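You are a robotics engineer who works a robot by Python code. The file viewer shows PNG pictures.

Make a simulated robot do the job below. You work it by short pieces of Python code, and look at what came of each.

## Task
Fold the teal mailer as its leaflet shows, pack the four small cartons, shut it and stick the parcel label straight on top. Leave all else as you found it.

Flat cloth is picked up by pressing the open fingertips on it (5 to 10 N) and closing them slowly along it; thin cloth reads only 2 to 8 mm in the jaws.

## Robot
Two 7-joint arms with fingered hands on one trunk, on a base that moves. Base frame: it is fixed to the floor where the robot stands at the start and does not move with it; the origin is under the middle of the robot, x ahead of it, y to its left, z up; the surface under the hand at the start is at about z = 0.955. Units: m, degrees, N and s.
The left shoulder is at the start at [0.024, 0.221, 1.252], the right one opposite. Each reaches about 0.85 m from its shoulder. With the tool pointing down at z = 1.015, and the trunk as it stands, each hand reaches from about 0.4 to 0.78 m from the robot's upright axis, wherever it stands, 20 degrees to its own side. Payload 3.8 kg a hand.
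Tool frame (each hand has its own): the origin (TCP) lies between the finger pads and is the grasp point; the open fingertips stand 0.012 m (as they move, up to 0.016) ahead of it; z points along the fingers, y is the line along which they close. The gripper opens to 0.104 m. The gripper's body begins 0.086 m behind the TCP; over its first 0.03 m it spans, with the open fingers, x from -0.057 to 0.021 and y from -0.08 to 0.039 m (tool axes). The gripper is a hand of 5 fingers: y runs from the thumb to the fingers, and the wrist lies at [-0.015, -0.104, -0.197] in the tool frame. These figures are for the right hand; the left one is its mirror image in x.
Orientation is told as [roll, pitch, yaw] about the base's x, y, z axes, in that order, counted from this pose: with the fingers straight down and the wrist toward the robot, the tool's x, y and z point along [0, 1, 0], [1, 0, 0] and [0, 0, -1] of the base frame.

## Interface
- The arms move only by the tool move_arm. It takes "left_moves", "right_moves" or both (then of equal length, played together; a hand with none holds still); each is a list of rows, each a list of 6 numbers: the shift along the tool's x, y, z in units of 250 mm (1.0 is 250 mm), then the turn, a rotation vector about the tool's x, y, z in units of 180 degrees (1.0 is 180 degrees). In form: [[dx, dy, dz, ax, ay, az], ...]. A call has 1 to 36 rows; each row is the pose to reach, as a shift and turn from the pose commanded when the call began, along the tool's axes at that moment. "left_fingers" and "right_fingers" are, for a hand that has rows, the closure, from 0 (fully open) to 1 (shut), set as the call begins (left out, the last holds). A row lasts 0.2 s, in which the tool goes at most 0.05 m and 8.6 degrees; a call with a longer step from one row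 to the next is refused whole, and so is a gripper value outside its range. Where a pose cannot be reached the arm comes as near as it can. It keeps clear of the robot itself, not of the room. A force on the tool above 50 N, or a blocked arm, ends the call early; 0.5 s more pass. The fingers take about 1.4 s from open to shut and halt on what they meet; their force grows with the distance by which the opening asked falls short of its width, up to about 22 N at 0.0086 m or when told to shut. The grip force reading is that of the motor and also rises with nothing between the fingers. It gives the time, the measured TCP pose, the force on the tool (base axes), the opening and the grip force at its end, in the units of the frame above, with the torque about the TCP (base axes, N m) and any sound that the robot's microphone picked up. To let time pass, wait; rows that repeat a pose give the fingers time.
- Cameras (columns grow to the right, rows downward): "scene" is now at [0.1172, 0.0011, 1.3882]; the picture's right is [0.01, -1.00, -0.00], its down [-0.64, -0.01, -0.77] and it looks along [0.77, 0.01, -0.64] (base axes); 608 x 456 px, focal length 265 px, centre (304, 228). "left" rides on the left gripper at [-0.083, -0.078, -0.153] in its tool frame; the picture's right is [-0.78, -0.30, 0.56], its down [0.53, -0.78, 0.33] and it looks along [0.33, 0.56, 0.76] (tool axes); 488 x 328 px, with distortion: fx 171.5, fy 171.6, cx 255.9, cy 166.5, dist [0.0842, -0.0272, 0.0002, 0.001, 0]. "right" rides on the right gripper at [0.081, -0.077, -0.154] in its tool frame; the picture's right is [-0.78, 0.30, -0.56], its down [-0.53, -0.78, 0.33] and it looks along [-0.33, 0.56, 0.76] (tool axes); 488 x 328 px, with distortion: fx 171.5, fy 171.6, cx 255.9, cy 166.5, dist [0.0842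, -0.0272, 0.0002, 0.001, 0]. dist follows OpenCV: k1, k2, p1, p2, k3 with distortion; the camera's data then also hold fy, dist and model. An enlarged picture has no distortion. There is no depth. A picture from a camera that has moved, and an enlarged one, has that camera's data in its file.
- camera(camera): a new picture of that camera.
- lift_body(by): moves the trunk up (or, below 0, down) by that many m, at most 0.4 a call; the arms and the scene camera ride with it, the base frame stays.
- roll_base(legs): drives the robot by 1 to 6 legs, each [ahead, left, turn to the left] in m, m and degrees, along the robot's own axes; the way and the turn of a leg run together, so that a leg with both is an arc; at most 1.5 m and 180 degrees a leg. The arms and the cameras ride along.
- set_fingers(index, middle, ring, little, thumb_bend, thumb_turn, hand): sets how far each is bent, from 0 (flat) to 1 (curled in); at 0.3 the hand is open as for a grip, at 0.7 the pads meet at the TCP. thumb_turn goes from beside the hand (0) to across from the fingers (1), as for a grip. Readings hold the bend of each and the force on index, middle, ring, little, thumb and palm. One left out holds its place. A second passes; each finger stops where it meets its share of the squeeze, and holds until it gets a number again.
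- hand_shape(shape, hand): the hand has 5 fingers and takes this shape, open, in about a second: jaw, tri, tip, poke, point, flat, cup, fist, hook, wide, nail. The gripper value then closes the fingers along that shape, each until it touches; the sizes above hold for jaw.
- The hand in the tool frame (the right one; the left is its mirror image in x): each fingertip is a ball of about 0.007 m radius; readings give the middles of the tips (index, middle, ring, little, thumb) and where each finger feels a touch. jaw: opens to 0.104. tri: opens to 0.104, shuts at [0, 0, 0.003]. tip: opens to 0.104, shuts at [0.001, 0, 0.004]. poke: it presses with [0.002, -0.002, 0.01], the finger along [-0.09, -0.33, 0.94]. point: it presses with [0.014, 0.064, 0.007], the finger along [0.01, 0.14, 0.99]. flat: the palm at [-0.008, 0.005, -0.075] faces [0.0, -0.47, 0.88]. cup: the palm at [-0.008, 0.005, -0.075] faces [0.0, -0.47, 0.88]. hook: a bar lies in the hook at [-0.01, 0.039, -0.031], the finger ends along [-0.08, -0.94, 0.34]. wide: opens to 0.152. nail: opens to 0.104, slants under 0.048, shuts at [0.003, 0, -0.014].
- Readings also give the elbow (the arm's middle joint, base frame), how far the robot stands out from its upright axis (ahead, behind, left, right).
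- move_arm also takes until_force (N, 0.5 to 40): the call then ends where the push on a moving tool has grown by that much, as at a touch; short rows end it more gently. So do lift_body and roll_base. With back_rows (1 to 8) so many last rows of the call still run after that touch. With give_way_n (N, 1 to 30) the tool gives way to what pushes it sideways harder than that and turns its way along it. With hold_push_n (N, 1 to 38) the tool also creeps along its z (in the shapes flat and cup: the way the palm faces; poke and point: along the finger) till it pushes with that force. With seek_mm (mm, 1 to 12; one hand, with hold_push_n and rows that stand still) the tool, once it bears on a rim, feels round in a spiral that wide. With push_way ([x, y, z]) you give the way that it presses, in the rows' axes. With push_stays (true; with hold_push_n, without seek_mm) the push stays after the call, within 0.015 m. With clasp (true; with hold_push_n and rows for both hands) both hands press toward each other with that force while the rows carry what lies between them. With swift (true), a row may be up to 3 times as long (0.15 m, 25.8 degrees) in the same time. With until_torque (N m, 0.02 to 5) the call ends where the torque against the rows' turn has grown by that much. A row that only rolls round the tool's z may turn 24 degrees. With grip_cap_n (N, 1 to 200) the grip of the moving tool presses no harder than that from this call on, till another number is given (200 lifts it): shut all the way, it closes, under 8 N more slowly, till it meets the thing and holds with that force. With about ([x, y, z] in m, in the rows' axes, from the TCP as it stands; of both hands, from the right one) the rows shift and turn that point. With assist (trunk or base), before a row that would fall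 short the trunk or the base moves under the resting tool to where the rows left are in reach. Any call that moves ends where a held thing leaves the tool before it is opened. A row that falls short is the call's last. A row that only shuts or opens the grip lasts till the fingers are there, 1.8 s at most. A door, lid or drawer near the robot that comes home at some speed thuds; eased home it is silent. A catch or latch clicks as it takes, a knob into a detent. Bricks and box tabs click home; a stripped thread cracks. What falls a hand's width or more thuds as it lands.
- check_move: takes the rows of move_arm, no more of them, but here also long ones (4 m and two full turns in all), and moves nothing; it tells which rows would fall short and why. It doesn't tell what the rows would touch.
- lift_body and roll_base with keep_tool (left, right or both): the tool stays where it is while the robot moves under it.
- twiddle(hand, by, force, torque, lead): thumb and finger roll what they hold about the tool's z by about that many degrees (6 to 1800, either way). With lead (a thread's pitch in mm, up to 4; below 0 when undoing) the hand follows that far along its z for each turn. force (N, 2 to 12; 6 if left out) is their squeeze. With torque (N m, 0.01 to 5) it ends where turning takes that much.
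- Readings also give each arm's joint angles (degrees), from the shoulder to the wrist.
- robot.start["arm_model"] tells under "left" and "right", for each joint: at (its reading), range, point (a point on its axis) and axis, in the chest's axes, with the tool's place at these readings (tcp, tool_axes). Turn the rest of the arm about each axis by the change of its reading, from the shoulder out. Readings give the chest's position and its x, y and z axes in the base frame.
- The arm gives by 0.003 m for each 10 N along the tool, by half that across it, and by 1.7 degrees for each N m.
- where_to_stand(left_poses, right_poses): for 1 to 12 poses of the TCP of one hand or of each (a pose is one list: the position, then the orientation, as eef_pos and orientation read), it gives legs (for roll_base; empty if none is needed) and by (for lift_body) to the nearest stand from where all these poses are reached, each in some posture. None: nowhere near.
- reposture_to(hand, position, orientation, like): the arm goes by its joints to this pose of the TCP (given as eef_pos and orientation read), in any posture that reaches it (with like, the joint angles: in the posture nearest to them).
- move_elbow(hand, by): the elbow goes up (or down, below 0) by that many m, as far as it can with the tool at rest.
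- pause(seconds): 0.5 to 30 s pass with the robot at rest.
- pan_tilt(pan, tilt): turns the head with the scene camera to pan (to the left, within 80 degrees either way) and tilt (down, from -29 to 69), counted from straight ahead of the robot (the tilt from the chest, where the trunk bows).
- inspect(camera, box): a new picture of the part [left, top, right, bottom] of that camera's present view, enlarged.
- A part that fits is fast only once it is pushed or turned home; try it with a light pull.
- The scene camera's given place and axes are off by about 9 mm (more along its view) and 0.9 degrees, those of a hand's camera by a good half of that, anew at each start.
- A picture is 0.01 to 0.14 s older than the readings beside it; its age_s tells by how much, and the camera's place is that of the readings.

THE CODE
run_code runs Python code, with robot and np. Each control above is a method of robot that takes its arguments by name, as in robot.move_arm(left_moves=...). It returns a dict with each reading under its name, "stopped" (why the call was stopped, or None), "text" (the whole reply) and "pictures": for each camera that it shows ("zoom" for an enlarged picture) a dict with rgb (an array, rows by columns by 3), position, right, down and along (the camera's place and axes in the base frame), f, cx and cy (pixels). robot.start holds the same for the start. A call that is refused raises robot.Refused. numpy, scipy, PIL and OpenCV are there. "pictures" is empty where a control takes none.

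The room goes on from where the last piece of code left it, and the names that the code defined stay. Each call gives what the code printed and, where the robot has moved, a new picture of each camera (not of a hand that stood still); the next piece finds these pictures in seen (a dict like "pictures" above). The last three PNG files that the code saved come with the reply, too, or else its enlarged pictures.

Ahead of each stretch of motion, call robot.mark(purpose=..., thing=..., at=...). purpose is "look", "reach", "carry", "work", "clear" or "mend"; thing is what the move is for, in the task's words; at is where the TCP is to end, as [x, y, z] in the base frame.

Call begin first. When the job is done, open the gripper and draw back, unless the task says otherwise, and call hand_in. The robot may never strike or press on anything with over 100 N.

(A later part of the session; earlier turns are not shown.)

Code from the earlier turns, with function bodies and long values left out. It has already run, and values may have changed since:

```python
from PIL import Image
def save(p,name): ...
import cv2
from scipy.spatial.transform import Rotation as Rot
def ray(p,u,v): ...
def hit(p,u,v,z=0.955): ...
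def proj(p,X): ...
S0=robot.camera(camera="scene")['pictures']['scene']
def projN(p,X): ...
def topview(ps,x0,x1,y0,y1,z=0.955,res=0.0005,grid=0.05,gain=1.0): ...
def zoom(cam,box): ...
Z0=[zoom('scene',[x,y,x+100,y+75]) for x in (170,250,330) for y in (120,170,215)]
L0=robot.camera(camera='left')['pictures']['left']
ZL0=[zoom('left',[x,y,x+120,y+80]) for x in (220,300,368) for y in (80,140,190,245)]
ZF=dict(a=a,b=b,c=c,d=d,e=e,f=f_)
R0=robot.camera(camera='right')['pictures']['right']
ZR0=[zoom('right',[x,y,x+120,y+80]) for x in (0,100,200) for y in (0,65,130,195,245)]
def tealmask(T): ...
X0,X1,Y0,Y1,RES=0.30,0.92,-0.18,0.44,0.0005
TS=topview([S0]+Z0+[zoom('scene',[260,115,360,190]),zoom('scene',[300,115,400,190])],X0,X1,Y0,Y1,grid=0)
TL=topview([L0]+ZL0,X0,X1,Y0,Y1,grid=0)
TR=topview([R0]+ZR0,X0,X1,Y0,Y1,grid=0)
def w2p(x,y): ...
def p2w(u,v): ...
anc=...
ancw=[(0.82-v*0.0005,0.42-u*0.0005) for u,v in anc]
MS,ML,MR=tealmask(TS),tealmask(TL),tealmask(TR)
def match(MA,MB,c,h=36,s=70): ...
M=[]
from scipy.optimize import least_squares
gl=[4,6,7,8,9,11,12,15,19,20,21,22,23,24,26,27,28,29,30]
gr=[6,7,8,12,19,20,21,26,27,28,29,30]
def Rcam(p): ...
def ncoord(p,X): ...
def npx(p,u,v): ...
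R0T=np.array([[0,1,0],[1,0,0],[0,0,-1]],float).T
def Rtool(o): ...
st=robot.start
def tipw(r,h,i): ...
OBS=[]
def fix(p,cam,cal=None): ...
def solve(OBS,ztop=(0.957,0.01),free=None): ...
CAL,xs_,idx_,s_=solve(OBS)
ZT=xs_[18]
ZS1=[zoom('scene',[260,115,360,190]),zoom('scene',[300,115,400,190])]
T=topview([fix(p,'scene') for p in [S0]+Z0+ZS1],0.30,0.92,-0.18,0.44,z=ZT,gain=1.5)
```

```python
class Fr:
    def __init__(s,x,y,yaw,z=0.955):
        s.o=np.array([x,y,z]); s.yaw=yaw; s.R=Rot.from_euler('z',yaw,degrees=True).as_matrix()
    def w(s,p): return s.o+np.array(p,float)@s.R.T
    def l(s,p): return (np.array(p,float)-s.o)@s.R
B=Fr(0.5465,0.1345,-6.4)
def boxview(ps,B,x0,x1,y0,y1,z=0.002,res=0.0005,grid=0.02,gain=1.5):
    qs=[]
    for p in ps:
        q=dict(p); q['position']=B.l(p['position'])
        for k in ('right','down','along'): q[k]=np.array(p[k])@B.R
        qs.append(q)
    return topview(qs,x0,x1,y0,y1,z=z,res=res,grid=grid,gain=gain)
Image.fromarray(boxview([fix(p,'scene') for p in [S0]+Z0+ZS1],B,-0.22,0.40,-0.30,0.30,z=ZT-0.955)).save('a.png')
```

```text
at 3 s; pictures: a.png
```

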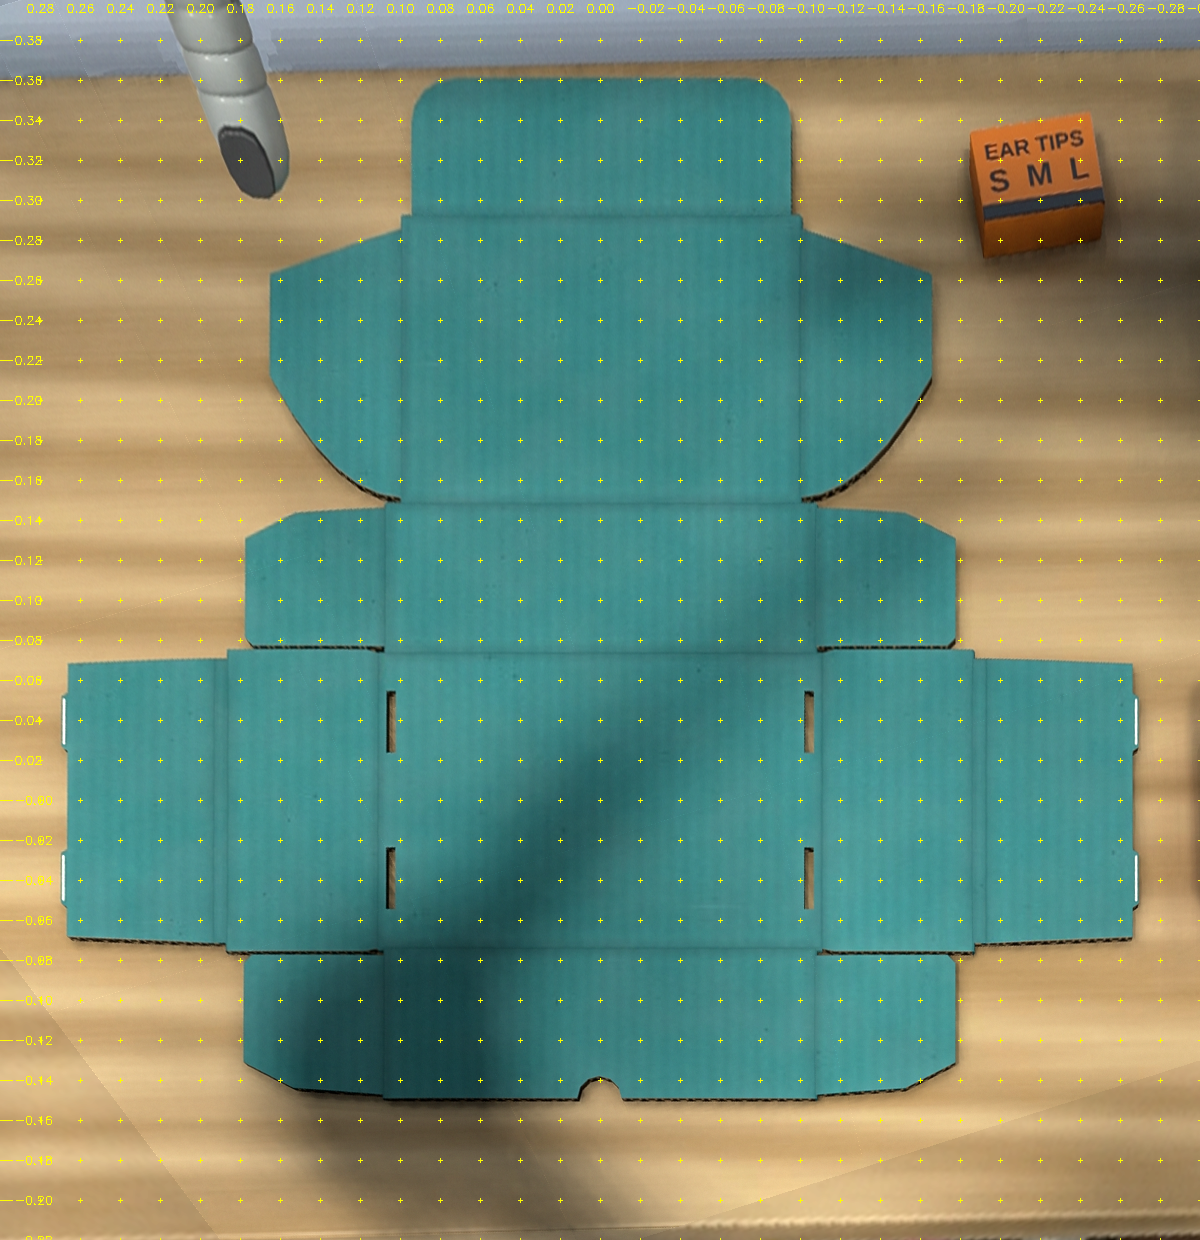

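```python
from scipy.spatial.transform import Slerp
LAST=dict(robot.start)
def upd(r):
    global LAST
    if 'left_eef_pos' in r: LAST=r
    return r
def RZ(a): return Rot.from_euler('z',a,degrees=True).as_matrix()
def RY(a): return Rot.from_euler('y',a,degrees=True).as_matrix()
def RX(a): return Rot.from_euler('x',a,degrees=True).as_matrix()
def Rh(yaw,tilt=0,roll=0): return RZ(yaw)@RX(roll)@RY(-tilt)@R0T
def eul(R): return Rot.from_matrix(R@R0T.T).as_euler('xyz',degrees=True)
def cur(h,r=None):
    r=r or LAST; return np.array(r[h+'_eef_pos'],float),Rtool(r[h+'_orientation'])
def tri(obs):
    A=np.zeros((3,3)); b=np.zeros(3); L=[]
    for p,u,v in obs:
        o,d=ray(p,u,v); P=np.eye(3)-np.outer(d,d); A+=P; b+=P@o; L.append((o,P))
    X=np.linalg.solve(A,b); return X,[round(float(np.linalg.norm(P@(X-o))),4) for o,P in L]
a=fix(ZF['a'],'scene'); d=fix(ZF['d'],'left'); p,R=cur('left')
for n,ua,ud in [('ball',(263,381),(250,160)),('cap',(307,276),(218,77))]:
    X,e=tri([(a,*ua),(d,*ud)]); print(n,R.T@(X-p),e)
big=lambda im,box,k: cv2.resize(np.clip(im[box[1]:box[3],box[0]:box[2]]*2.0,0,255).astype(np.uint8),None,fx=k,fy=k,interpolation=cv2.INTER_CUBIC)
Image.fromarray(np.hstack([big(ZF['a']['rgb'],(200,290,330,430),4),big(ZF['b']['rgb'],(320,90,450,230),4)])).save('a.png')
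Image.fromarray(np.hstack([big(ZF['d']['rgb'],(170,100,310,240),4),big(ZF['f']['rgb'],(140,140,280,280),4)])).save('b.png')
```

```text
ball [-0.0004 -0.0602  0.0018] [0.0001, 0.0001]
cap [-0.0105 -0.053  -0.0203] [0.0, 0.0]
at 3 s; pictures: a.png, b.png
```

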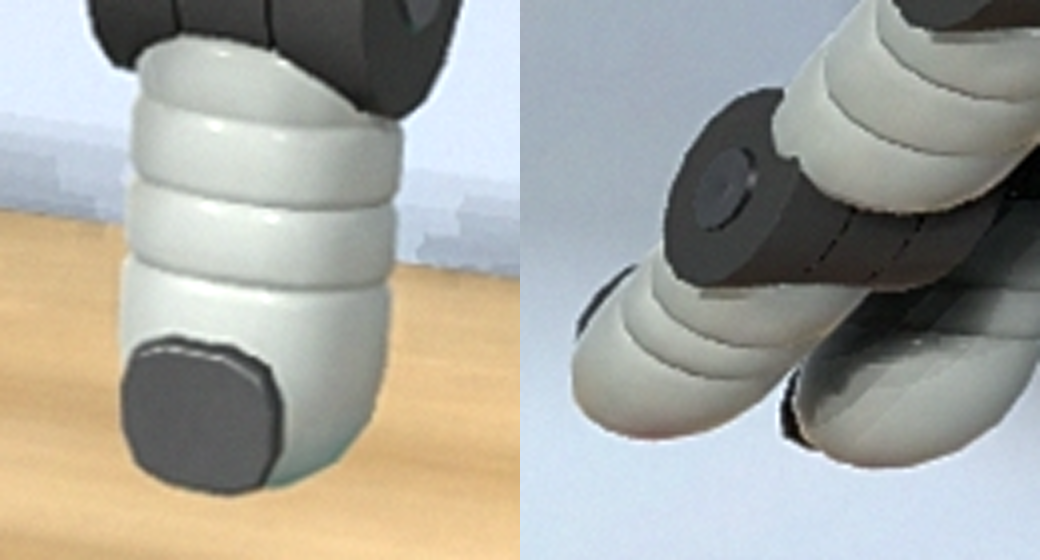

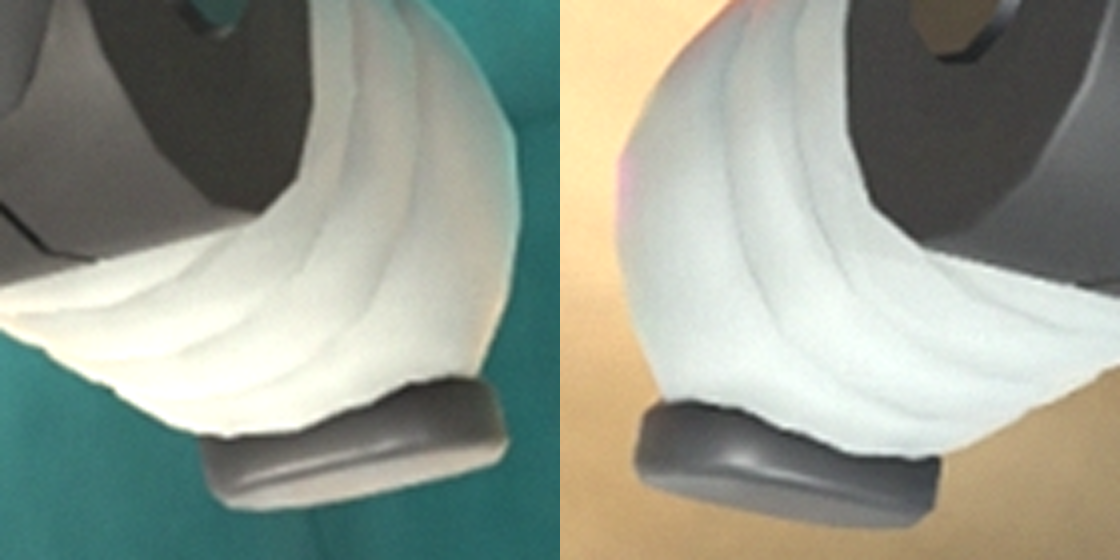

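```python
def cmdpose(h):
    p,R=cur(h); F=np.array(LAST[h+'_wrist_force'],float)
    if np.linalg.norm(F)>2.5:
        f=R.T@F; p=p-R@(f*np.array([.00015,.00015,.0003]))
    return p,R
def torows(start,poses):
    p0,R0=start
    return [[float(x) for x in np.r_[R0.T@(p-p0)/0.25,Rot.from_matrix(R0.T@R).as_rotvec()/np.pi]] for p,R in poses]
def ang(Ra,Rb): return np.degrees(Rot.from_matrix(Ra.T@Rb).magnitude())
def lerp(a,b,t):
    return a[0]+(b[0]-a[0])*t, a[1]@Rot.from_rotvec(Rot.from_matrix(a[1].T@b[1]).as_rotvec()*t).as_matrix()
def dense(way,step,astep,n=None,smooth=0):
    # way: list of poses incl. start -> equally timed poses
    c=np.array([0]+[max(np.linalg.norm(b[0]-a[0])/step,ang(a[1],b[1])/astep,1e-6) for a,b in zip(way,way[1:])]).cumsum()
    if n is None: return max(1,int(np.ceil(c[-1]-1e-3)))
    out=[]
    for s in np.linspace(0,c[-1],n+1)[1:]:
        i=min(np.searchsorted(c,s-1e-9)-1,len(way)-2); i=max(i,0)
        out.append(lerp(way[i],way[i+1],(s-c[i])/(c[i+1]-c[i])))
    return out
def chaikin(way,k=2,r=0.3):
    for _ in range(k):
        if len(way)<3: break
        o=[way[0]]
        for i in range(1,len(way)-1): o+= [lerp(way[i],way[i-1],r),lerp(way[i],way[i+1],r)]
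        way=o+[way[-1]]
    return way
def brief(r,hs=('left','right')):
    if r.get('stopped'): print('STOPPED:',r['stopped'])
    for l in r['text'].split('\n'):
        if not l.startswith(('left_','right_','trunk','robot x','stands','chest','head','time_s')) and l.strip(): print('  |',l)
    for h in hs:
        print(h,'t',r['time_s'],'box',B.l(r[h+'_eef_pos']),'ori',r[h+'_orientation'],'F',np.array(r[h+'_wrist_force'])@B.R,'ff',r[h+'_finger forces'],'op',r[h+'_opening'],'q',r[h+'_joint angles'])
def plan(L,R,step,astep,round_):
    W={}
    for h,w in (('left',L),('right',R)):
        if w is not None:
            w=[cmdpose(h)]+list(w); W[h]=chaikin(w,2,round_) if round_ else w
    n=max(dense(w,step,astep) for w in W.values())
    return {h:dense(w,step,astep,n) for h,w in W.items()},n
def chk(L=None,R=None,step=0.04,astep=7.5,round_=0):
    P,n=plan(L,R,step,astep,round_)
    idx=np.unique(np.linspace(0,n-1,min(n,36)).round().astype(int))
    r=robot.check_move(**{h+'_moves':torows(cmdpose(h),[P[h][i] for i in idx]) for h in P}); print(n,'rows:',r['text']); return r
def go(L=None,R=None,step=0.04,astep=7.5,round_=0,lf=None,rf=None,hold=0,quiet=False,**kw):
    P,n=plan(L,R,step,astep,round_)
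    for h in P: P[h]+=[P[h][-1]]*hold
    n+=hold; k=int(np.ceil(n/36)); e=np.linspace(0,n,k+1).round().astype(int)
    for a,b in zip(e,e[1:]):
        args={h+'_moves':torows(cmdpose(h),P[h][a:b]) for h in P}
        if a==0:
            if lf is not None: args['left_fingers']=lf
            if rf is not None: args['right_fingers']=rf
        r=upd(robot.move_arm(**args,**kw))
        if r.get('stopped'): break
    if not quiet: brief(r,list(P))
    return r
def P_(uvz,yaw,tilt=0,roll=0,tip=(0,0,0)):
    R=B.R@Rh(yaw,tilt,roll); return B.w(uvz)-R@np.array(tip,float),R
def tips(h,r=None):
    r=r or LAST; return np.array([B.l(tipw(r,h,i)) for i in range(5)])
def mark(purpose,thing,pose): robot.mark(purpose=purpose,thing=thing,at=[float(x) for x in (pose[0] if isinstance(pose,tuple) else pose)])
# arm model
AM=robot.start['arm_model']
def fk(h,q,chest=None):
    m=AM[h]; T=np.eye(4); pts=[]
    for i in range(7):
        p=np.array(m['point'][i]); Rj=Rot.from_rotvec(np.array(m['axis'][i])*np.radians(q[i]-m['at'][i])).as_matrix()
        pts.append(T[:3,:3]@p+T[:3,3])
        Tj=np.eye(4); Tj[:3,:3]=Rj; Tj[:3,3]=p-Rj@p; T=T@Tj
    c,A=chest or (np.array(LAST['chest position']),np.array(LAST['chest axes']).T)
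    return c+A@(T[:3,:3]@m['tcp']+T[:3,3]),A@T[:3,:3]@np.array(m['tool_axes']).T,[c+A@p for p in pts]
def ik(h,pose,q0,chest=None,w=0.0003):
    lo,hi=np.array(AM[h]['range']).T; q0=np.clip(q0,lo+1,hi-1)
    def f(q):
        p,R,_=fk(h,q,chest); return np.r_[(p-pose[0])*10,Rot.from_matrix(R.T@pose[1]).as_rotvec()*2,(q-q0)*w/10]
    s=least_squares(f,q0,bounds=(lo,hi),max_nfev=60); return s.x,np.linalg.norm(s.fun[:3])/10,np.degrees(np.linalg.norm(s.fun[3:6])/2)
for h in ('left','right'): print(fk(h,LAST[h+'_joint angles'])[0],cur(h)[0])
Lh=P_((0.0,0.035,0.035),-90); Rhv=P_((-0.17,-0.06,0.04),0,15,tip=(0,-0.02,0))
chk([Lh],[Rhv])
print(ik('left',Lh,LAST['left_joint angles']),ik('right',Rhv,LAST['right_joint angles']))
s=fix(S0,'scene')
print([B.l(hit(s,*uv)) for uv in [(117,247),(237,124),(608,386)]])
```

```text
[0.5172 0.1316 1.1991] [0.5177 0.1317 1.1995]
[ 0.4349 -0.2382  1.2235] [ 0.4365 -0.2379  1.2241]
13 rows: every row is in reach
left fingertips at the last pose, as now bent (base frame): [[0.538, 0.112, 0.987], [0.555, 0.109, 0.986], [0.572, 0.106, 0.99], [0.587, 0.108, 1.009], [0.557, 0.228, 0.988]]
right fingertips at the last pose, as now bent (base frame): [[0.446, 0.091, 1.012], [0.446, 0.074, 1.011], [0.443, 0.057, 1.015], [0.434, 0.043, 1.033], [0.333, 0.098, 0.983]]
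(array([ 67.639 ,  33.7952, -55.1315,  62.7303,  97.983 , -87.3619, -74.1499]), np.float64(7.172384208677226e-06), np.float64(0.0014652696970708543)) (array([  82.9909,    6.4156,  -98.5865,  113.181 , -150.9088,  105.7549,  -70.4494]), np.float64(6.498226913208529e-06), np.float64(0.0011683417189607495))
[array([-0.2204,  0.3258,  0.    ]), array([0.3593, 0.3454, 0.    ]), array([-0.2113, -0.55  ,  0.    ])]
at 3 s; pictures: scene
```

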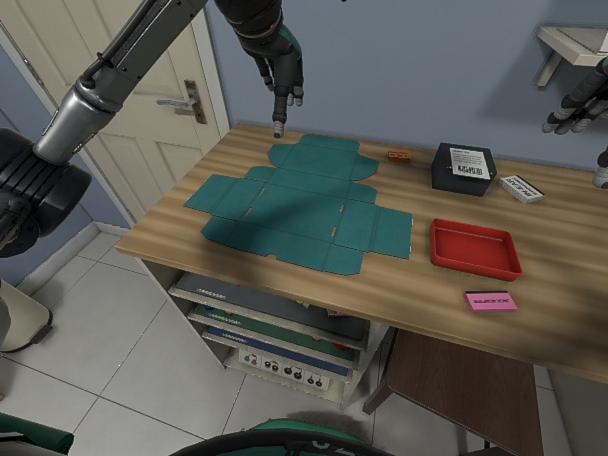

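```python
Rhv=P_((0.0,-0.035,0.030),90); Lhv=P_((-0.168,0.07,0.05),0,12,tip=(0,-0.02,0))
print(ik('left',Lhv,LAST['left_joint angles']),ik('right',Rhv,LAST['right_joint angles']))
Rmid=P_((-0.01,-0.10,0.12),70)
r=chk([Lhv],[Rmid,Rhv],round_=0.3)
if 'every row' in r['text']:
    mark("reach","mailer's front wall and floor",Lhv)
    r=upd(robot.hand_shape(shape='nail',hand='left')); print(r['left_fingertips'],r['left_bend'])
    r=go([Lhv],[Rmid,Rhv],round_=0.3,lf=0.72)
    print(r['left_fingertips'],r['left_bend']); print(tips('left')); print(tips('right'))
    print(r['chest position'],r['robot x, y, heading'])
```

```text
(array([ 37.7343,  84.9324, -51.0087, 142.8511,  30.5835, -56.9948,  66.6923]), np.float64(9.875183514748881e-06), np.float64(0.001609327932180479)) (array([ 109.5598,   10.8525, -125.6382,   87.2415,  -89.9894,   18.3189, -172.    ]), np.float64(0.024910175402055597), np.float64(18.8811895247573))
12 rows: right hand would fall short: row 8, 9, 10, 11, 12 (row 8: joint 7 at its end (1 is at the shoulder); short by 0.008 m and 2.0 degrees; another posture of the arm reaches the last pose; with assist the robot looks for a place from which the rows are in reach)
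left fingertips at the last pose, as now bent (base frame): [[0.464, 0.208, 1.018], [0.467, 0.225, 1.017], [0.469, 0.242, 1.021], [0.464, 0.258, 1.039], [0.35, 0.227, 0.995]]
right fingertips at the last pose, as now bent (base frame): [[0.542, 0.158, 0.981], [0.559, 0.157, 0.98], [0.576, 0.155, 0.984], [0.591, 0.151, 1.003], [0.535, 0.041, 0.982]]
at 3 s; pictures: scene
```

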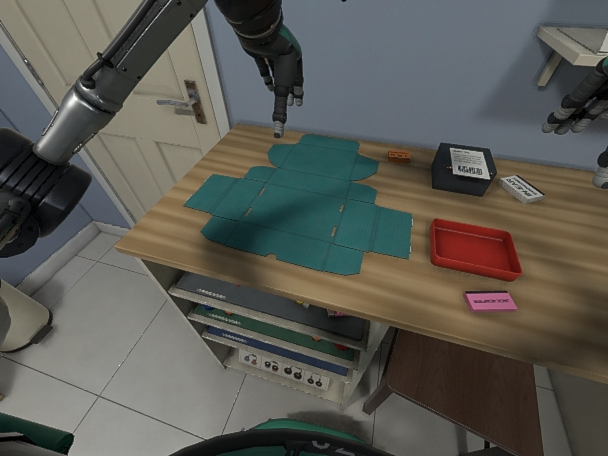

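```python
mark("reach","mailer's front wall",Lhv)
r=upd(robot.hand_shape(shape='nail',hand='left')); print(r['left_fingertips'],r['left_bend'])
r=go([Lhv],None,lf=0.72)
print(r['left_fingertips'],r['left_bend']); print(tips('left')); print(r['left_elbow'],r['chest position'],r['robot x, y, heading'])
Rup=P_((0.0,-0.07,0.11),90)
q,e1,e2=ik('right',Rup,[70,30,-55,70,95,-85,-70]); print(q,e1,e2,fk('right',q)[2][3])
```

```text
[[0.0001, 0.0588, 0.0021], [0.0091, -0.0037, -0.0449], [0.0261, -0.0067, -0.0521], [0.0367, -0.0085, -0.056], [0.0002, -0.0597, 0.002]] [0.31, 0.92, 0.93, 0.92, 0.3, 0.97]
  | left joints allow a turn about the tool's z of: [230.0, -60.0]
left t 5.8 box [-0.1473  0.07    0.0534] ori [-0.2, -11.9, -6.5] F [ 0.2758  0.2322 -0.2   ] ff [0.0, 0.0, 0.0, 0.0, 0.0, 0.1] op 0.03 q [31.0, 84.2, -44.1, 142.7, 30.9, -57.2, 65.7]
[[-0.0024, 0.0208, -0.0141], [0.0085, -0.0043, -0.0469], [0.0251, -0.0063, -0.0545], [0.0359, -0.0085, -0.0618], [-0.0021, -0.024, -0.0141]] [0.71, 0.93, 0.95, 0.96, 0.5, 1.0]
[[-0.1299  0.0676  0.0715]
 [-0.1612  0.0787  0.0984]
 [-0.1647  0.0953  0.1053]
 [-0.1683  0.1062  0.112 ]
 [-0.1737  0.068   0.0623]]
[0.0648, 0.5076, 1.2183] [-0.0173, -0.0007, 1.254] [0.0012, -0.0002, -0.1]
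[ 77.6674  12.509  -63.1469  66.8494  88.0269 -74.4952 -35.9736] 1.935104426513124e-06 0.0003269816096132727 [ 0.3066 -0.2593  1.19  ]
at 6 s; pictures: scene, left
```

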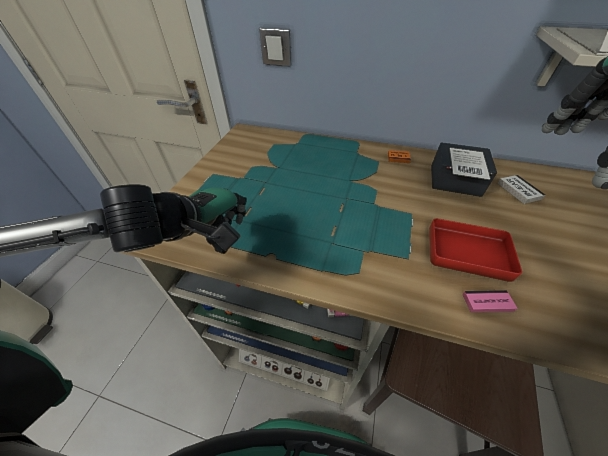

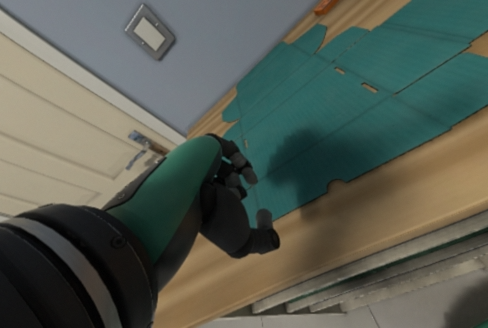

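```python
mark("reach","mailer's floor",Rup)
try:
    r=upd(robot.reposture_to(hand='right',position=[float(x) for x in Rup[0]],orientation=[float(x) for x in eul(Rup[1])],like=[float(x) for x in q])); brief(r)
except robot.Refused as e: print('refused',e)
zn=zoom('left',[215,150,305,262]); Image.fromarray(cv2.resize(np.clip(zn['rgb']*2.5,0,255).astype(np.uint8),None,fx=2,fy=2,interpolation=cv2.INTER_CUBIC)).save('a.png')
zn2=zoom('left',[240,200,296,256]); Image.fromarray(cv2.resize(np.clip(zn2['rgb']*2.5,0,255).astype(np.uint8),None,fx=2,fy=2,interpolation=cv2.INTER_CUBIC)).save('b.png')
```

```text
left t 10.7 box [-0.147   0.0704  0.0538] ori [-0.2, -11.8, -6.5] F [-0.0669  0.5963  0.    ] ff [0.0, 0.1, 0.0, 0.0, 0.0, 0.0] op 0.0298 q [31.1, 84.0, -44.1, 142.6, 31.1, -57.4, 65.5]
right t 10.7 box [ 0.0004 -0.0709  0.1109] ori [-0.1, -0.2, 83.6] F [ 0.1988  0.0223 -0.3   ] ff [0.0, 0.1, 0.1, 0.0, 0.0, 0.1] op 0.1038 q [76.0, 12.2, -60.7, 67.6, 85.7, -75.7, -35.8]
at 11 s; pictures: scene, right, a.png, b.png
```

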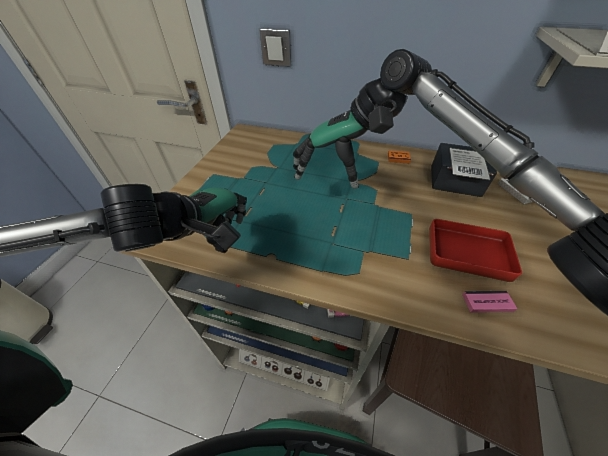

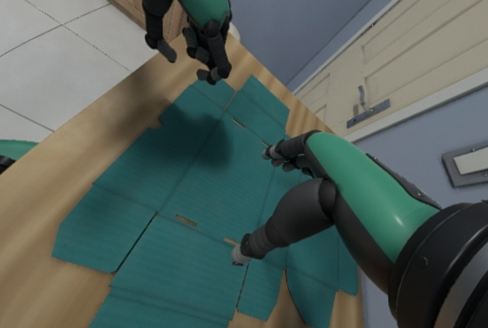

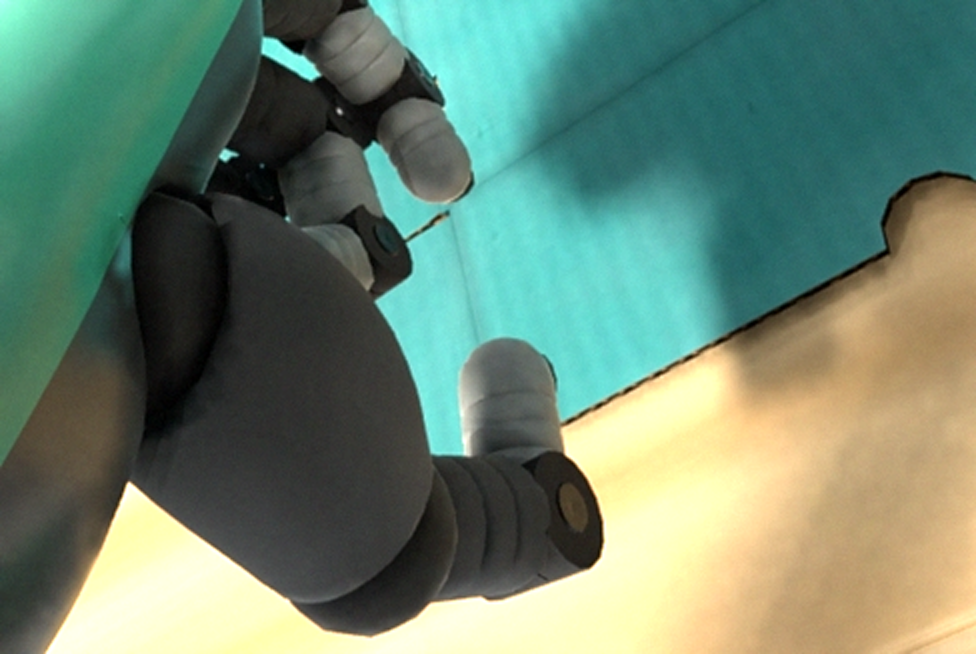

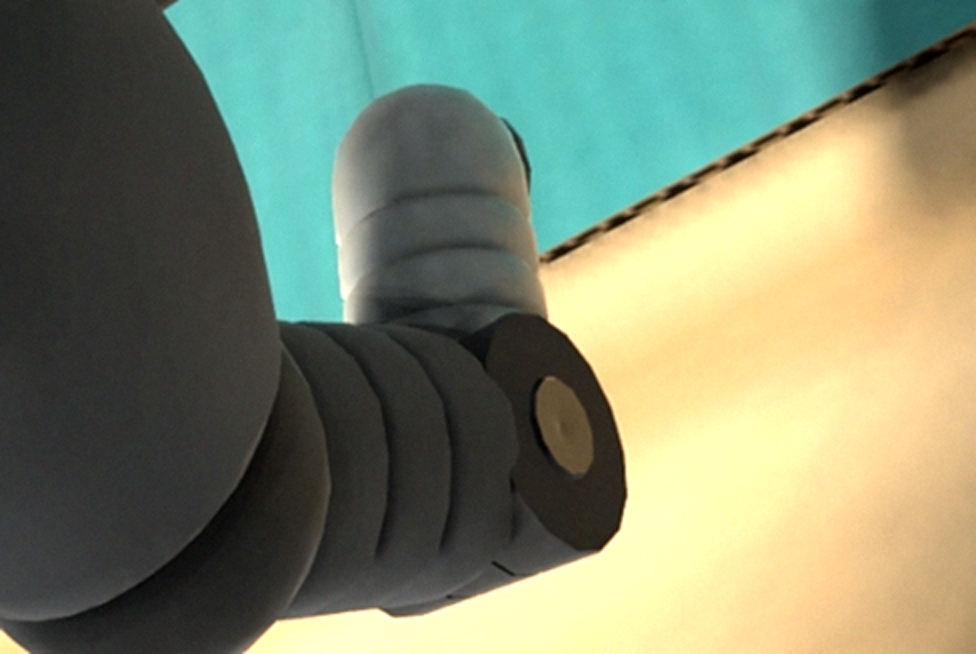

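```python
zr=zoom('right',[130,10,240,90]); Image.fromarray(cv2.resize(np.clip(zr['rgb']*2.5,0,255).astype(np.uint8),None,fx=2,fy=2,interpolation=cv2.INTER_CUBIC)).save('a.png')
p,R=cur('left'); z2=fix(zn2,'left')
o,d=ray(z2,563/2,426/2); o=R.T@(o-p); d=R.T@d; print('IP cap in tool',o+d*(-0.0125-o[0])/d[0], 'ball px',proj(z2,tipw(LAST,'left',4))*2, proj(fix(zr,'right'),tipw(LAST,'left',4))*2)
robot.mark(purpose="look",thing="leaflet",at=LAST['right_eef_pos'])
upd(robot.pan_tilt(pan=-35,tilt=5))
save(zoom('scene',[285,170,385,245]),'b.png'); save(zoom('scene',[245,205,390,290]),'c.png')
upd(robot.pan_tilt(pan=12,tilt=45));
```

```text
IP cap in tool [-0.0125 -0.0461 -0.031 ] ball px [447.8294 201.9639] [341.8525 339.2897]
at 14 s; pictures: scene, a.png, b.png, c.png
```

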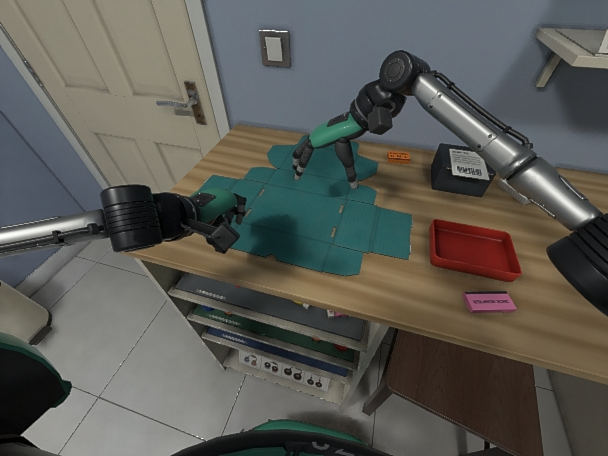

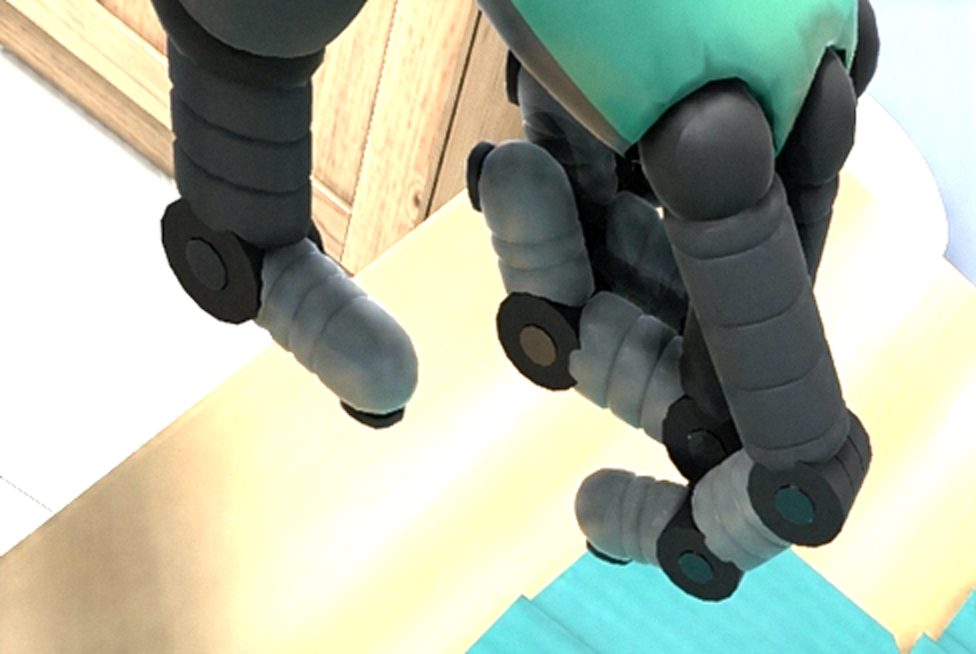

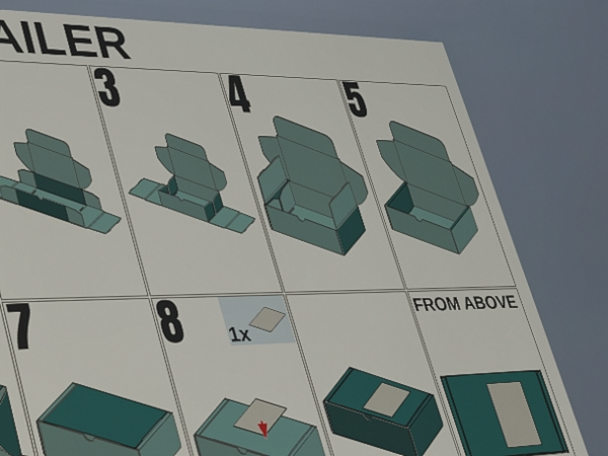

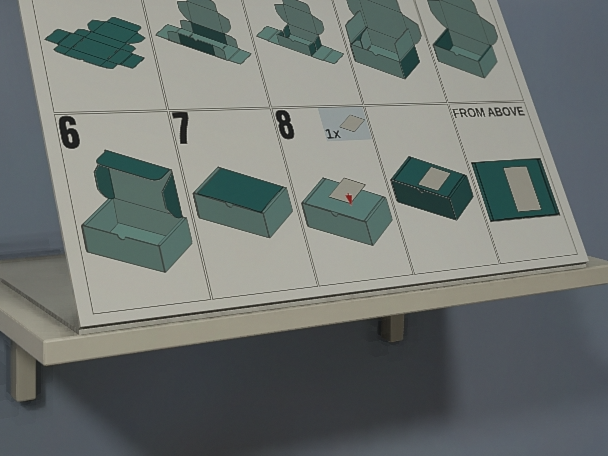

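```python
TH=np.array([-0.0021,-0.024,-0.0141])
La=P_((-0.166,0.07,0.020),0,6,tip=TH); Ra=P_((0.0,-0.035,0.024),90)
mark("reach","mailer's floor and front wall",La)
r=upd(robot.set_fingers(hand='left',index=0.05,middle=0.05,ring=0.05,little=0.05)); print(r['left_fingertips'],r['left_bend'])
r=go([La],[Ra]); print(tips('left')); print(tips('right'))
mark("work","hold the mailer's floor down",P_((0.0,-0.035,0.012),90))
r=go(None,[P_((0.0,-0.035,0.004),90)],step=0.003,until_force=7); print(tips('right'))
```

```text
[[-0.0075, 0.0398, -0.0058], [0.0097, 0.0047, -0.0269], [0.0261, -0.0013, -0.0334], [0.0375, -0.0033, -0.0423], [-0.0019, -0.0233, -0.0154]] [0.49, 0.8, 0.82, 0.83, 0.48, 1.0]
  | left joints allow a turn about the tool's z of: [220.0, -60.0]
  | right joints allow a turn about the tool's z of: [140.0, -20.0]
left t 16.2 box [-0.1406  0.0712  0.0073] ori [0.3, -6.4, -6.7] F [ 0.9622 -1.4015 -0.2   ] ff [0.0, 0.0, 0.1, 0.0, 0.1, 0.0] op 0.0774 q [29.6, 77.2, -46.9, 136.1, 31.3, -59.0, 60.2]
right t 16.2 box [-0.0002 -0.0351  0.0224] ori [0.2, 0.2, 83.7] F [-0.0994 -0.0111 -0.7   ] ff [0.0, 0.0, 0.1, 0.0, 0.0, 0.1] op 0.1038 q [70.1, 5.0, -63.5, 57.7, 81.6, -68.2, -41.4]
[[-0.0723  0.062   0.024 ]
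 [-0.1051  0.0806  0.018 ]
 [-0.1145  0.0988  0.0237]
 [-0.1217  0.1121  0.0359]
 [-0.1655  0.0693  0.02  ]]
[[-0.0053  0.022   0.0186]
 [ 0.0109  0.0234  0.0182]
 [ 0.0276  0.0244  0.0228]
 [ 0.0424  0.0221  0.0411]
 [-0.0003 -0.094   0.0207]]
STOPPED: stopped in row 7 (right hand): the force on the tool changed by as much as was asked; the commanded pose now lies on the row's line, as far along as the tool got
  | right joints allow a turn about the tool's z of: [140.0, -20.0]
  | stopped in row 7 (right hand): the force on the tool changed by as much as was asked; the commanded pose now lies on the row's line, as far along as the tool got
right t 18.1 box [-0.     -0.0338  0.0131] ori [-0.1, -0.5, 83.6] F [ 0.6408 -0.3306  2.5   ] ff [0.0, 1.6, 0.1, 0.0, 0.0, 0.1] op 0.104 q [68.8, 5.4, -63.3, 58.2, 81.2, -67.0, -42.0]
[[-0.005   0.0234  0.01  ]
 [ 0.0112  0.0247  0.0096]
 [ 0.0279  0.0257  0.0144]
 [ 0.0425  0.0231  0.0327]
 [-0.0002 -0.0927  0.0107]]
at 18 s; pictures: scene, right, left
```

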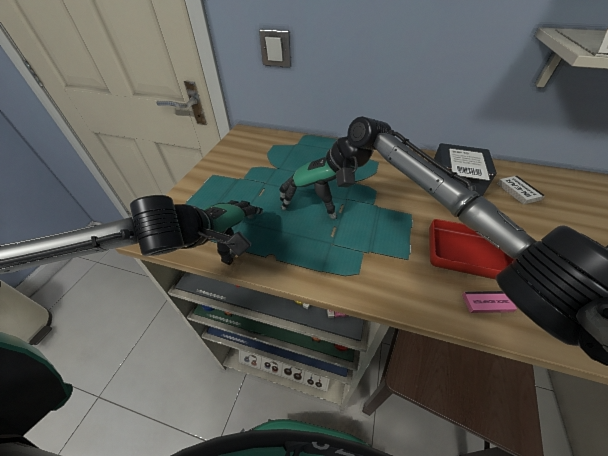

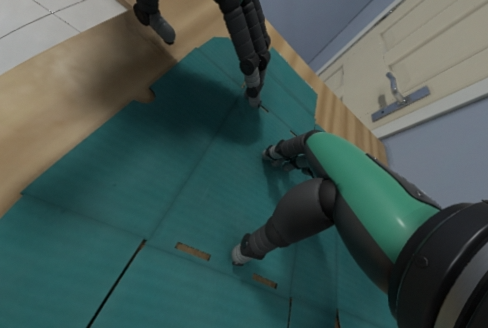

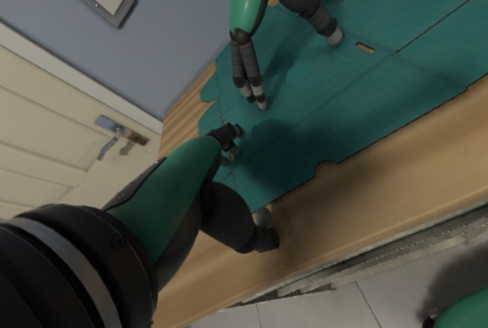

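```python
r=upd(robot.move_arm(right_moves=[[0]*6]*5,hold_push_n=10,push_stays=True)); brief(r)
print(r['left_fingertips'],r['left_bend']); print(tips('left')); print(tips('right'))
print(r['text'])
```

```text
| right joints allow a turn about the tool's z of: [140.0, -20.0]
left t 19.7 box [-0.1426  0.0725  0.0082] ori [0.4, -6.5, -6.7] F [-0.2758 -0.2322  0.1   ] ff [0.0, 0.1, 0.0, 0.0, 0.0, 0.0] op 0.099 q [29.6, 77.2, -46.9, 136.1, 31.1, -58.9, 60.2]
right t 19.7 box [-0.0009 -0.0355  0.0132] ori [-0.5, -1.1, 83.6] F [ 0.3892 -2.5726 10.1   ] ff [0.0, 9.8, 0.0, 0.0, 0.8, 0.1] op 0.1035 q [68.3, 5.7, -63.2, 58.8, 80.9, -66.3, -42.1]
[[-0.0101, 0.0912, -0.0181], [0.0107, 0.0994, -0.0124], [0.0299, 0.0908, -0.0156], [0.0514, 0.0728, -0.0317], [-0.0019, -0.0233, -0.0154]] [0.05, 0.06, 0.07, 0.06, 0.44, 1.0]
[[-0.054   0.0618  0.0364]
 [-0.0452  0.0826  0.0318]
 [-0.054   0.1018  0.0342]
 [-0.0736  0.1233  0.0483]
 [-0.1675  0.0706  0.0208]]
[[-0.0059  0.0217  0.0107]
 [ 0.0101  0.024   0.0109]
 [ 0.0269  0.0239  0.0153]
 [ 0.0415  0.0212  0.0337]
 [-0.0013 -0.0959  0.0101]]
time_s: 19.7
left_eef_pos: [0.4129, 0.2224, 0.9632]
left_orientation: [0.4, -6.5, -6.7]
left_wrist_force: [-0.3, -0.2, 0.1]
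left_mean force: [-0.07, -0.19, -0.01]
left_moment: [0.03, 0.04, -0.01]
left_opening: 0.099
left_grip_force: 0.0
left_shape: fingers
left_bend: [0.05, 0.06, 0.07, 0.06, 0.44, 1.0]
left_finger forces: [0.0, 0.1, 0.0, 0.0, 0.0, 0.0]
left_fingertips: [[-0.0101, 0.0912, -0.0181], [0.0107, 0.0994, -0.0124], [0.0299, 0.0908, -0.0156], [0.0514, 0.0728, -0.0317], [-0.0019, -0.0233, -0.0154]]
left_joint angles: [29.6, 77.2, -46.9, 136.1, 31.1, -58.9, 60.2]
left_elbow: [0.0782, 0.4987, 1.1875]
right_eef_pos: [0.5416, 0.0993, 0.9682]
right_orientation: [-0.5, -1.1, 83.6]
right_wrist_force: [0.1, -2.6, 10.1]
right_mean force: [0.35, -1.11, 7.72]
right_still pressing with: 10
right_moment: [0.55, -0.13, -0.03]
right_opening: 0.1035
right_grip_force: 0.0
right_shape: jaw
right_bend: [0.3, 0.3, 0.3, 0.3, 0.29, 0.97]
right_finger forces: [0.0, 9.8, 0.0, 0.0, 0.8, 0.1]
right_fingertips: [[0.005, 0.0572, 0.0036], [-0.011, 0.0595, 0.0035], [-0.0279, 0.0595, -0.0007], [-0.0426, 0.0571, -0.019], [0.0004, -0.0604, 0.0019]]
right_touch: [-, [-0.008, 0.0618, 0.0104], -, -, [-0.0002, -0.0603, 0.0087]]
right_joint angles: [68.3, 5.7, -63.2, 58.8, 80.9, -66.3, -42.1]
right_elbow: [0.2962, -0.2219, 1.1398]
right joints allow a turn about the tool's z of: [140.0, -20.0]
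trunk travel left (down, up): [-0.326, 0.131]
robot x, y, heading: [0.0012, -0.0002, -0.1]
stands out: [0.606, 0.316, 0.572, 0.304]
chest position: [-0.0172, -0.0003, 1.2549]
chest axes: [[0.999, -0.0001, -0.0457], [0.0001, 1.0, 0.0005], [0.0457, -0.0005, 0.999]]
head pan, tilt: [12.0, 44.9]
at 20 s; pictures: scene
```

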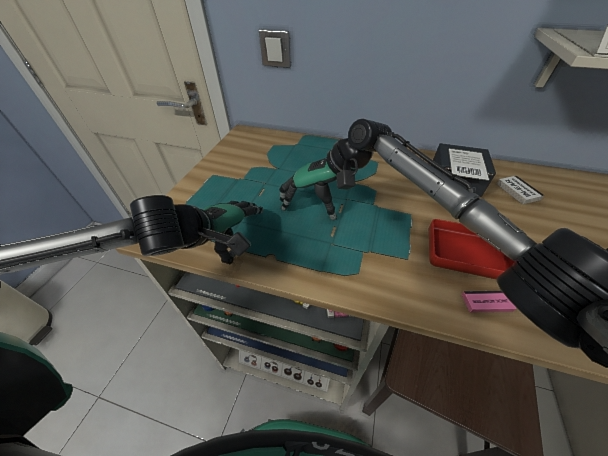

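```python
def rel(h,duvz,n=None,step=0.004,**kw):
    p,R=cur(h); d=R.T@(B.R@np.array(duvz,float)); n=n or max(1,int(np.ceil(np.linalg.norm(d)/step)))
    hold=kw.pop('hold',0)
    rows=[[float(x) for x in d*(i+1)/n/0.25]+[0,0,0] for i in range(n)]; rows+=[rows[-1]]*hold
    r=upd(robot.move_arm(**{h+'_moves':rows},**kw)); brief(r,[h]); return r
def touch(h,r=None):
    r=r or LAST; t=r.get(h+'_touch'); print(h,'touch',t,'| tips',r[h+'_fingertips'][4],r[h+'_fingertips'][0],'meanF',None if r.get(h+'_mean force') is None else np.array(r[h+'_mean force'])@B.R)
_b=brief
def brief(r,hs=('left','right')):
    if r.get('stopped'): print('STOPPED:',r['stopped'][:150])
    for l in r['text'].split('\n'):
        if not l.startswith(('left_','right_','trunk','robot x','stands','chest','head','time_s','left joints','right joints','stopped in')) and l.strip(): print('  |',l)
    for h in hs:
        print(h,'t',r['time_s'],'box',B.l(r[h+'_eef_pos']),'ori',r[h+'_orientation'],'F',(np.array(r[h+'_wrist_force'])@B.R).round(1),'ff',r[h+'_finger forces'],'op',r[h+'_opening'],'q',r[h+'_joint angles'])
        if r.get(h+'_touch'): print('   touch',r[h+'_touch'])
mark("reach","mailer's front wall",B.w([-0.138,0.072,-0.003]))
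r=rel('left',[0.004,0,-0.016],step=0.002,until_force=2.5); print(tips('left')[4]); touch('left')
```

```text
STOPPED: stopped in row 9 (left hand): the force on the tool changed by as much as was asked; the commanded pose now lies on the row's line, as far along as th
left t 22.0 box [-0.1391  0.0701 -0.0053] ori [0.4, -6.4, -6.7] F [-0.1 -0.2  1.2] ff [0.0, 0.0, 0.0, 0.0, 0.3, 0.0] op 0.099 q [28.6, 75.7, -47.8, 134.7, 29.0, -58.4, 60.3]
[-0.164   0.0683  0.0074]
left touch None | tips [-0.0019, -0.0233, -0.0154] [-0.0101, 0.0912, -0.0181] meanF None
at 22 s; pictures: scene, left
```

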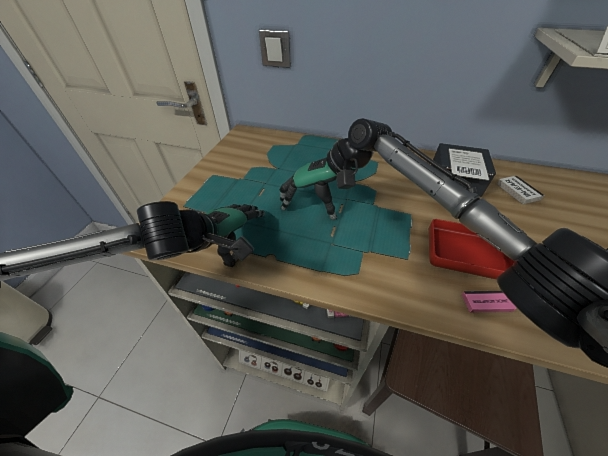

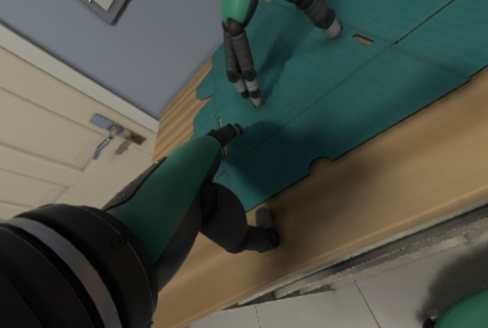

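```python
mark("work","mailer's front wall: get the nail under",B.w([-0.125,0.07,-0.005]))
r=rel('left',[0.006,0,0],n=3,hold=2,hold_push_n=3); print(tips('left')[4]); touch('left')
r=rel('left',[0.008,0,0],n=4,hold=2,hold_push_n=3); print(tips('left')[4]); touch('left')
def enh(p,name,k=2,g=2.0): Image.fromarray(cv2.resize(np.clip(255*(p['rgb']/255.)**(1/g),0,255).astype(np.uint8),None,fx=k,fy=k,interpolation=cv2.INTER_CUBIC)).save(name)
def look(cam,uvz,half,name=None,k=1,g=1.5):
    p=fix(robot.camera(camera=cam)['pictures'][cam],cam); c=proj(p,B.w(uvz)); H,W=p['rgb'].shape[:2]
    hw=half; hh=half*H/W
    c=np.clip(c,[hw,hh],[W-hw,H-hh])
    z=fix(zoom(cam,[c[0]-hw,c[1]-hh,c[0]+hw,c[1]+hh]),cam)
    if name: enh(z,name,k,g)
    return z
look('left',tips('left')[4],40,'a.png',2,2); look('right',tips('left')[4],40,'b.png',2,2);
```

```text
left t 23.3 box [-0.1346  0.0709 -0.0043] ori [0.4, -6.4, -6.7] F [-1.1 -0.1  1.8] ff [0.0, 0.0, 0.0, 0.0, 2.1, 0.0] op 0.0991 q [29.1, 74.7, -47.7, 133.6, 29.5, -58.6, 59.3]
   touch [None, None, None, None, [0.0014, -0.0253, -0.0073]]
[-0.1595  0.0691  0.0084]
left touch [None, None, None, None, [0.0014, -0.0253, -0.0073]] | tips [-0.0019, -0.0233, -0.0154] [-0.0101, 0.0912, -0.0181] meanF [-0.9831  0.2419  2.23  ]
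left t 25.1 box [-0.1269  0.0714 -0.0036] ori [0.2, -6.3, -6.6] F [-3.8 -1.2  3.6] ff [0.0, 0.0, 0.0, 0.0, 5.0, 0.0] op 0.1009 q [30.0, 73.1, -47.7, 132.1, 30.3, -59.2, 58.0]
   touch [None, None, None, None, [0.0014, -0.0232, -0.0076]]
[-0.1536  0.0692  0.0097]
left touch [None, None, None, None, [0.0014, -0.0232, -0.0076]] | tips [-0.0022, -0.025, -0.0161] [-0.0101, 0.0912, -0.0181] meanF [-3.4517 -0.357   3.37  ]
at 27 s; pictures: scene, right, left, a.png, b.png
```

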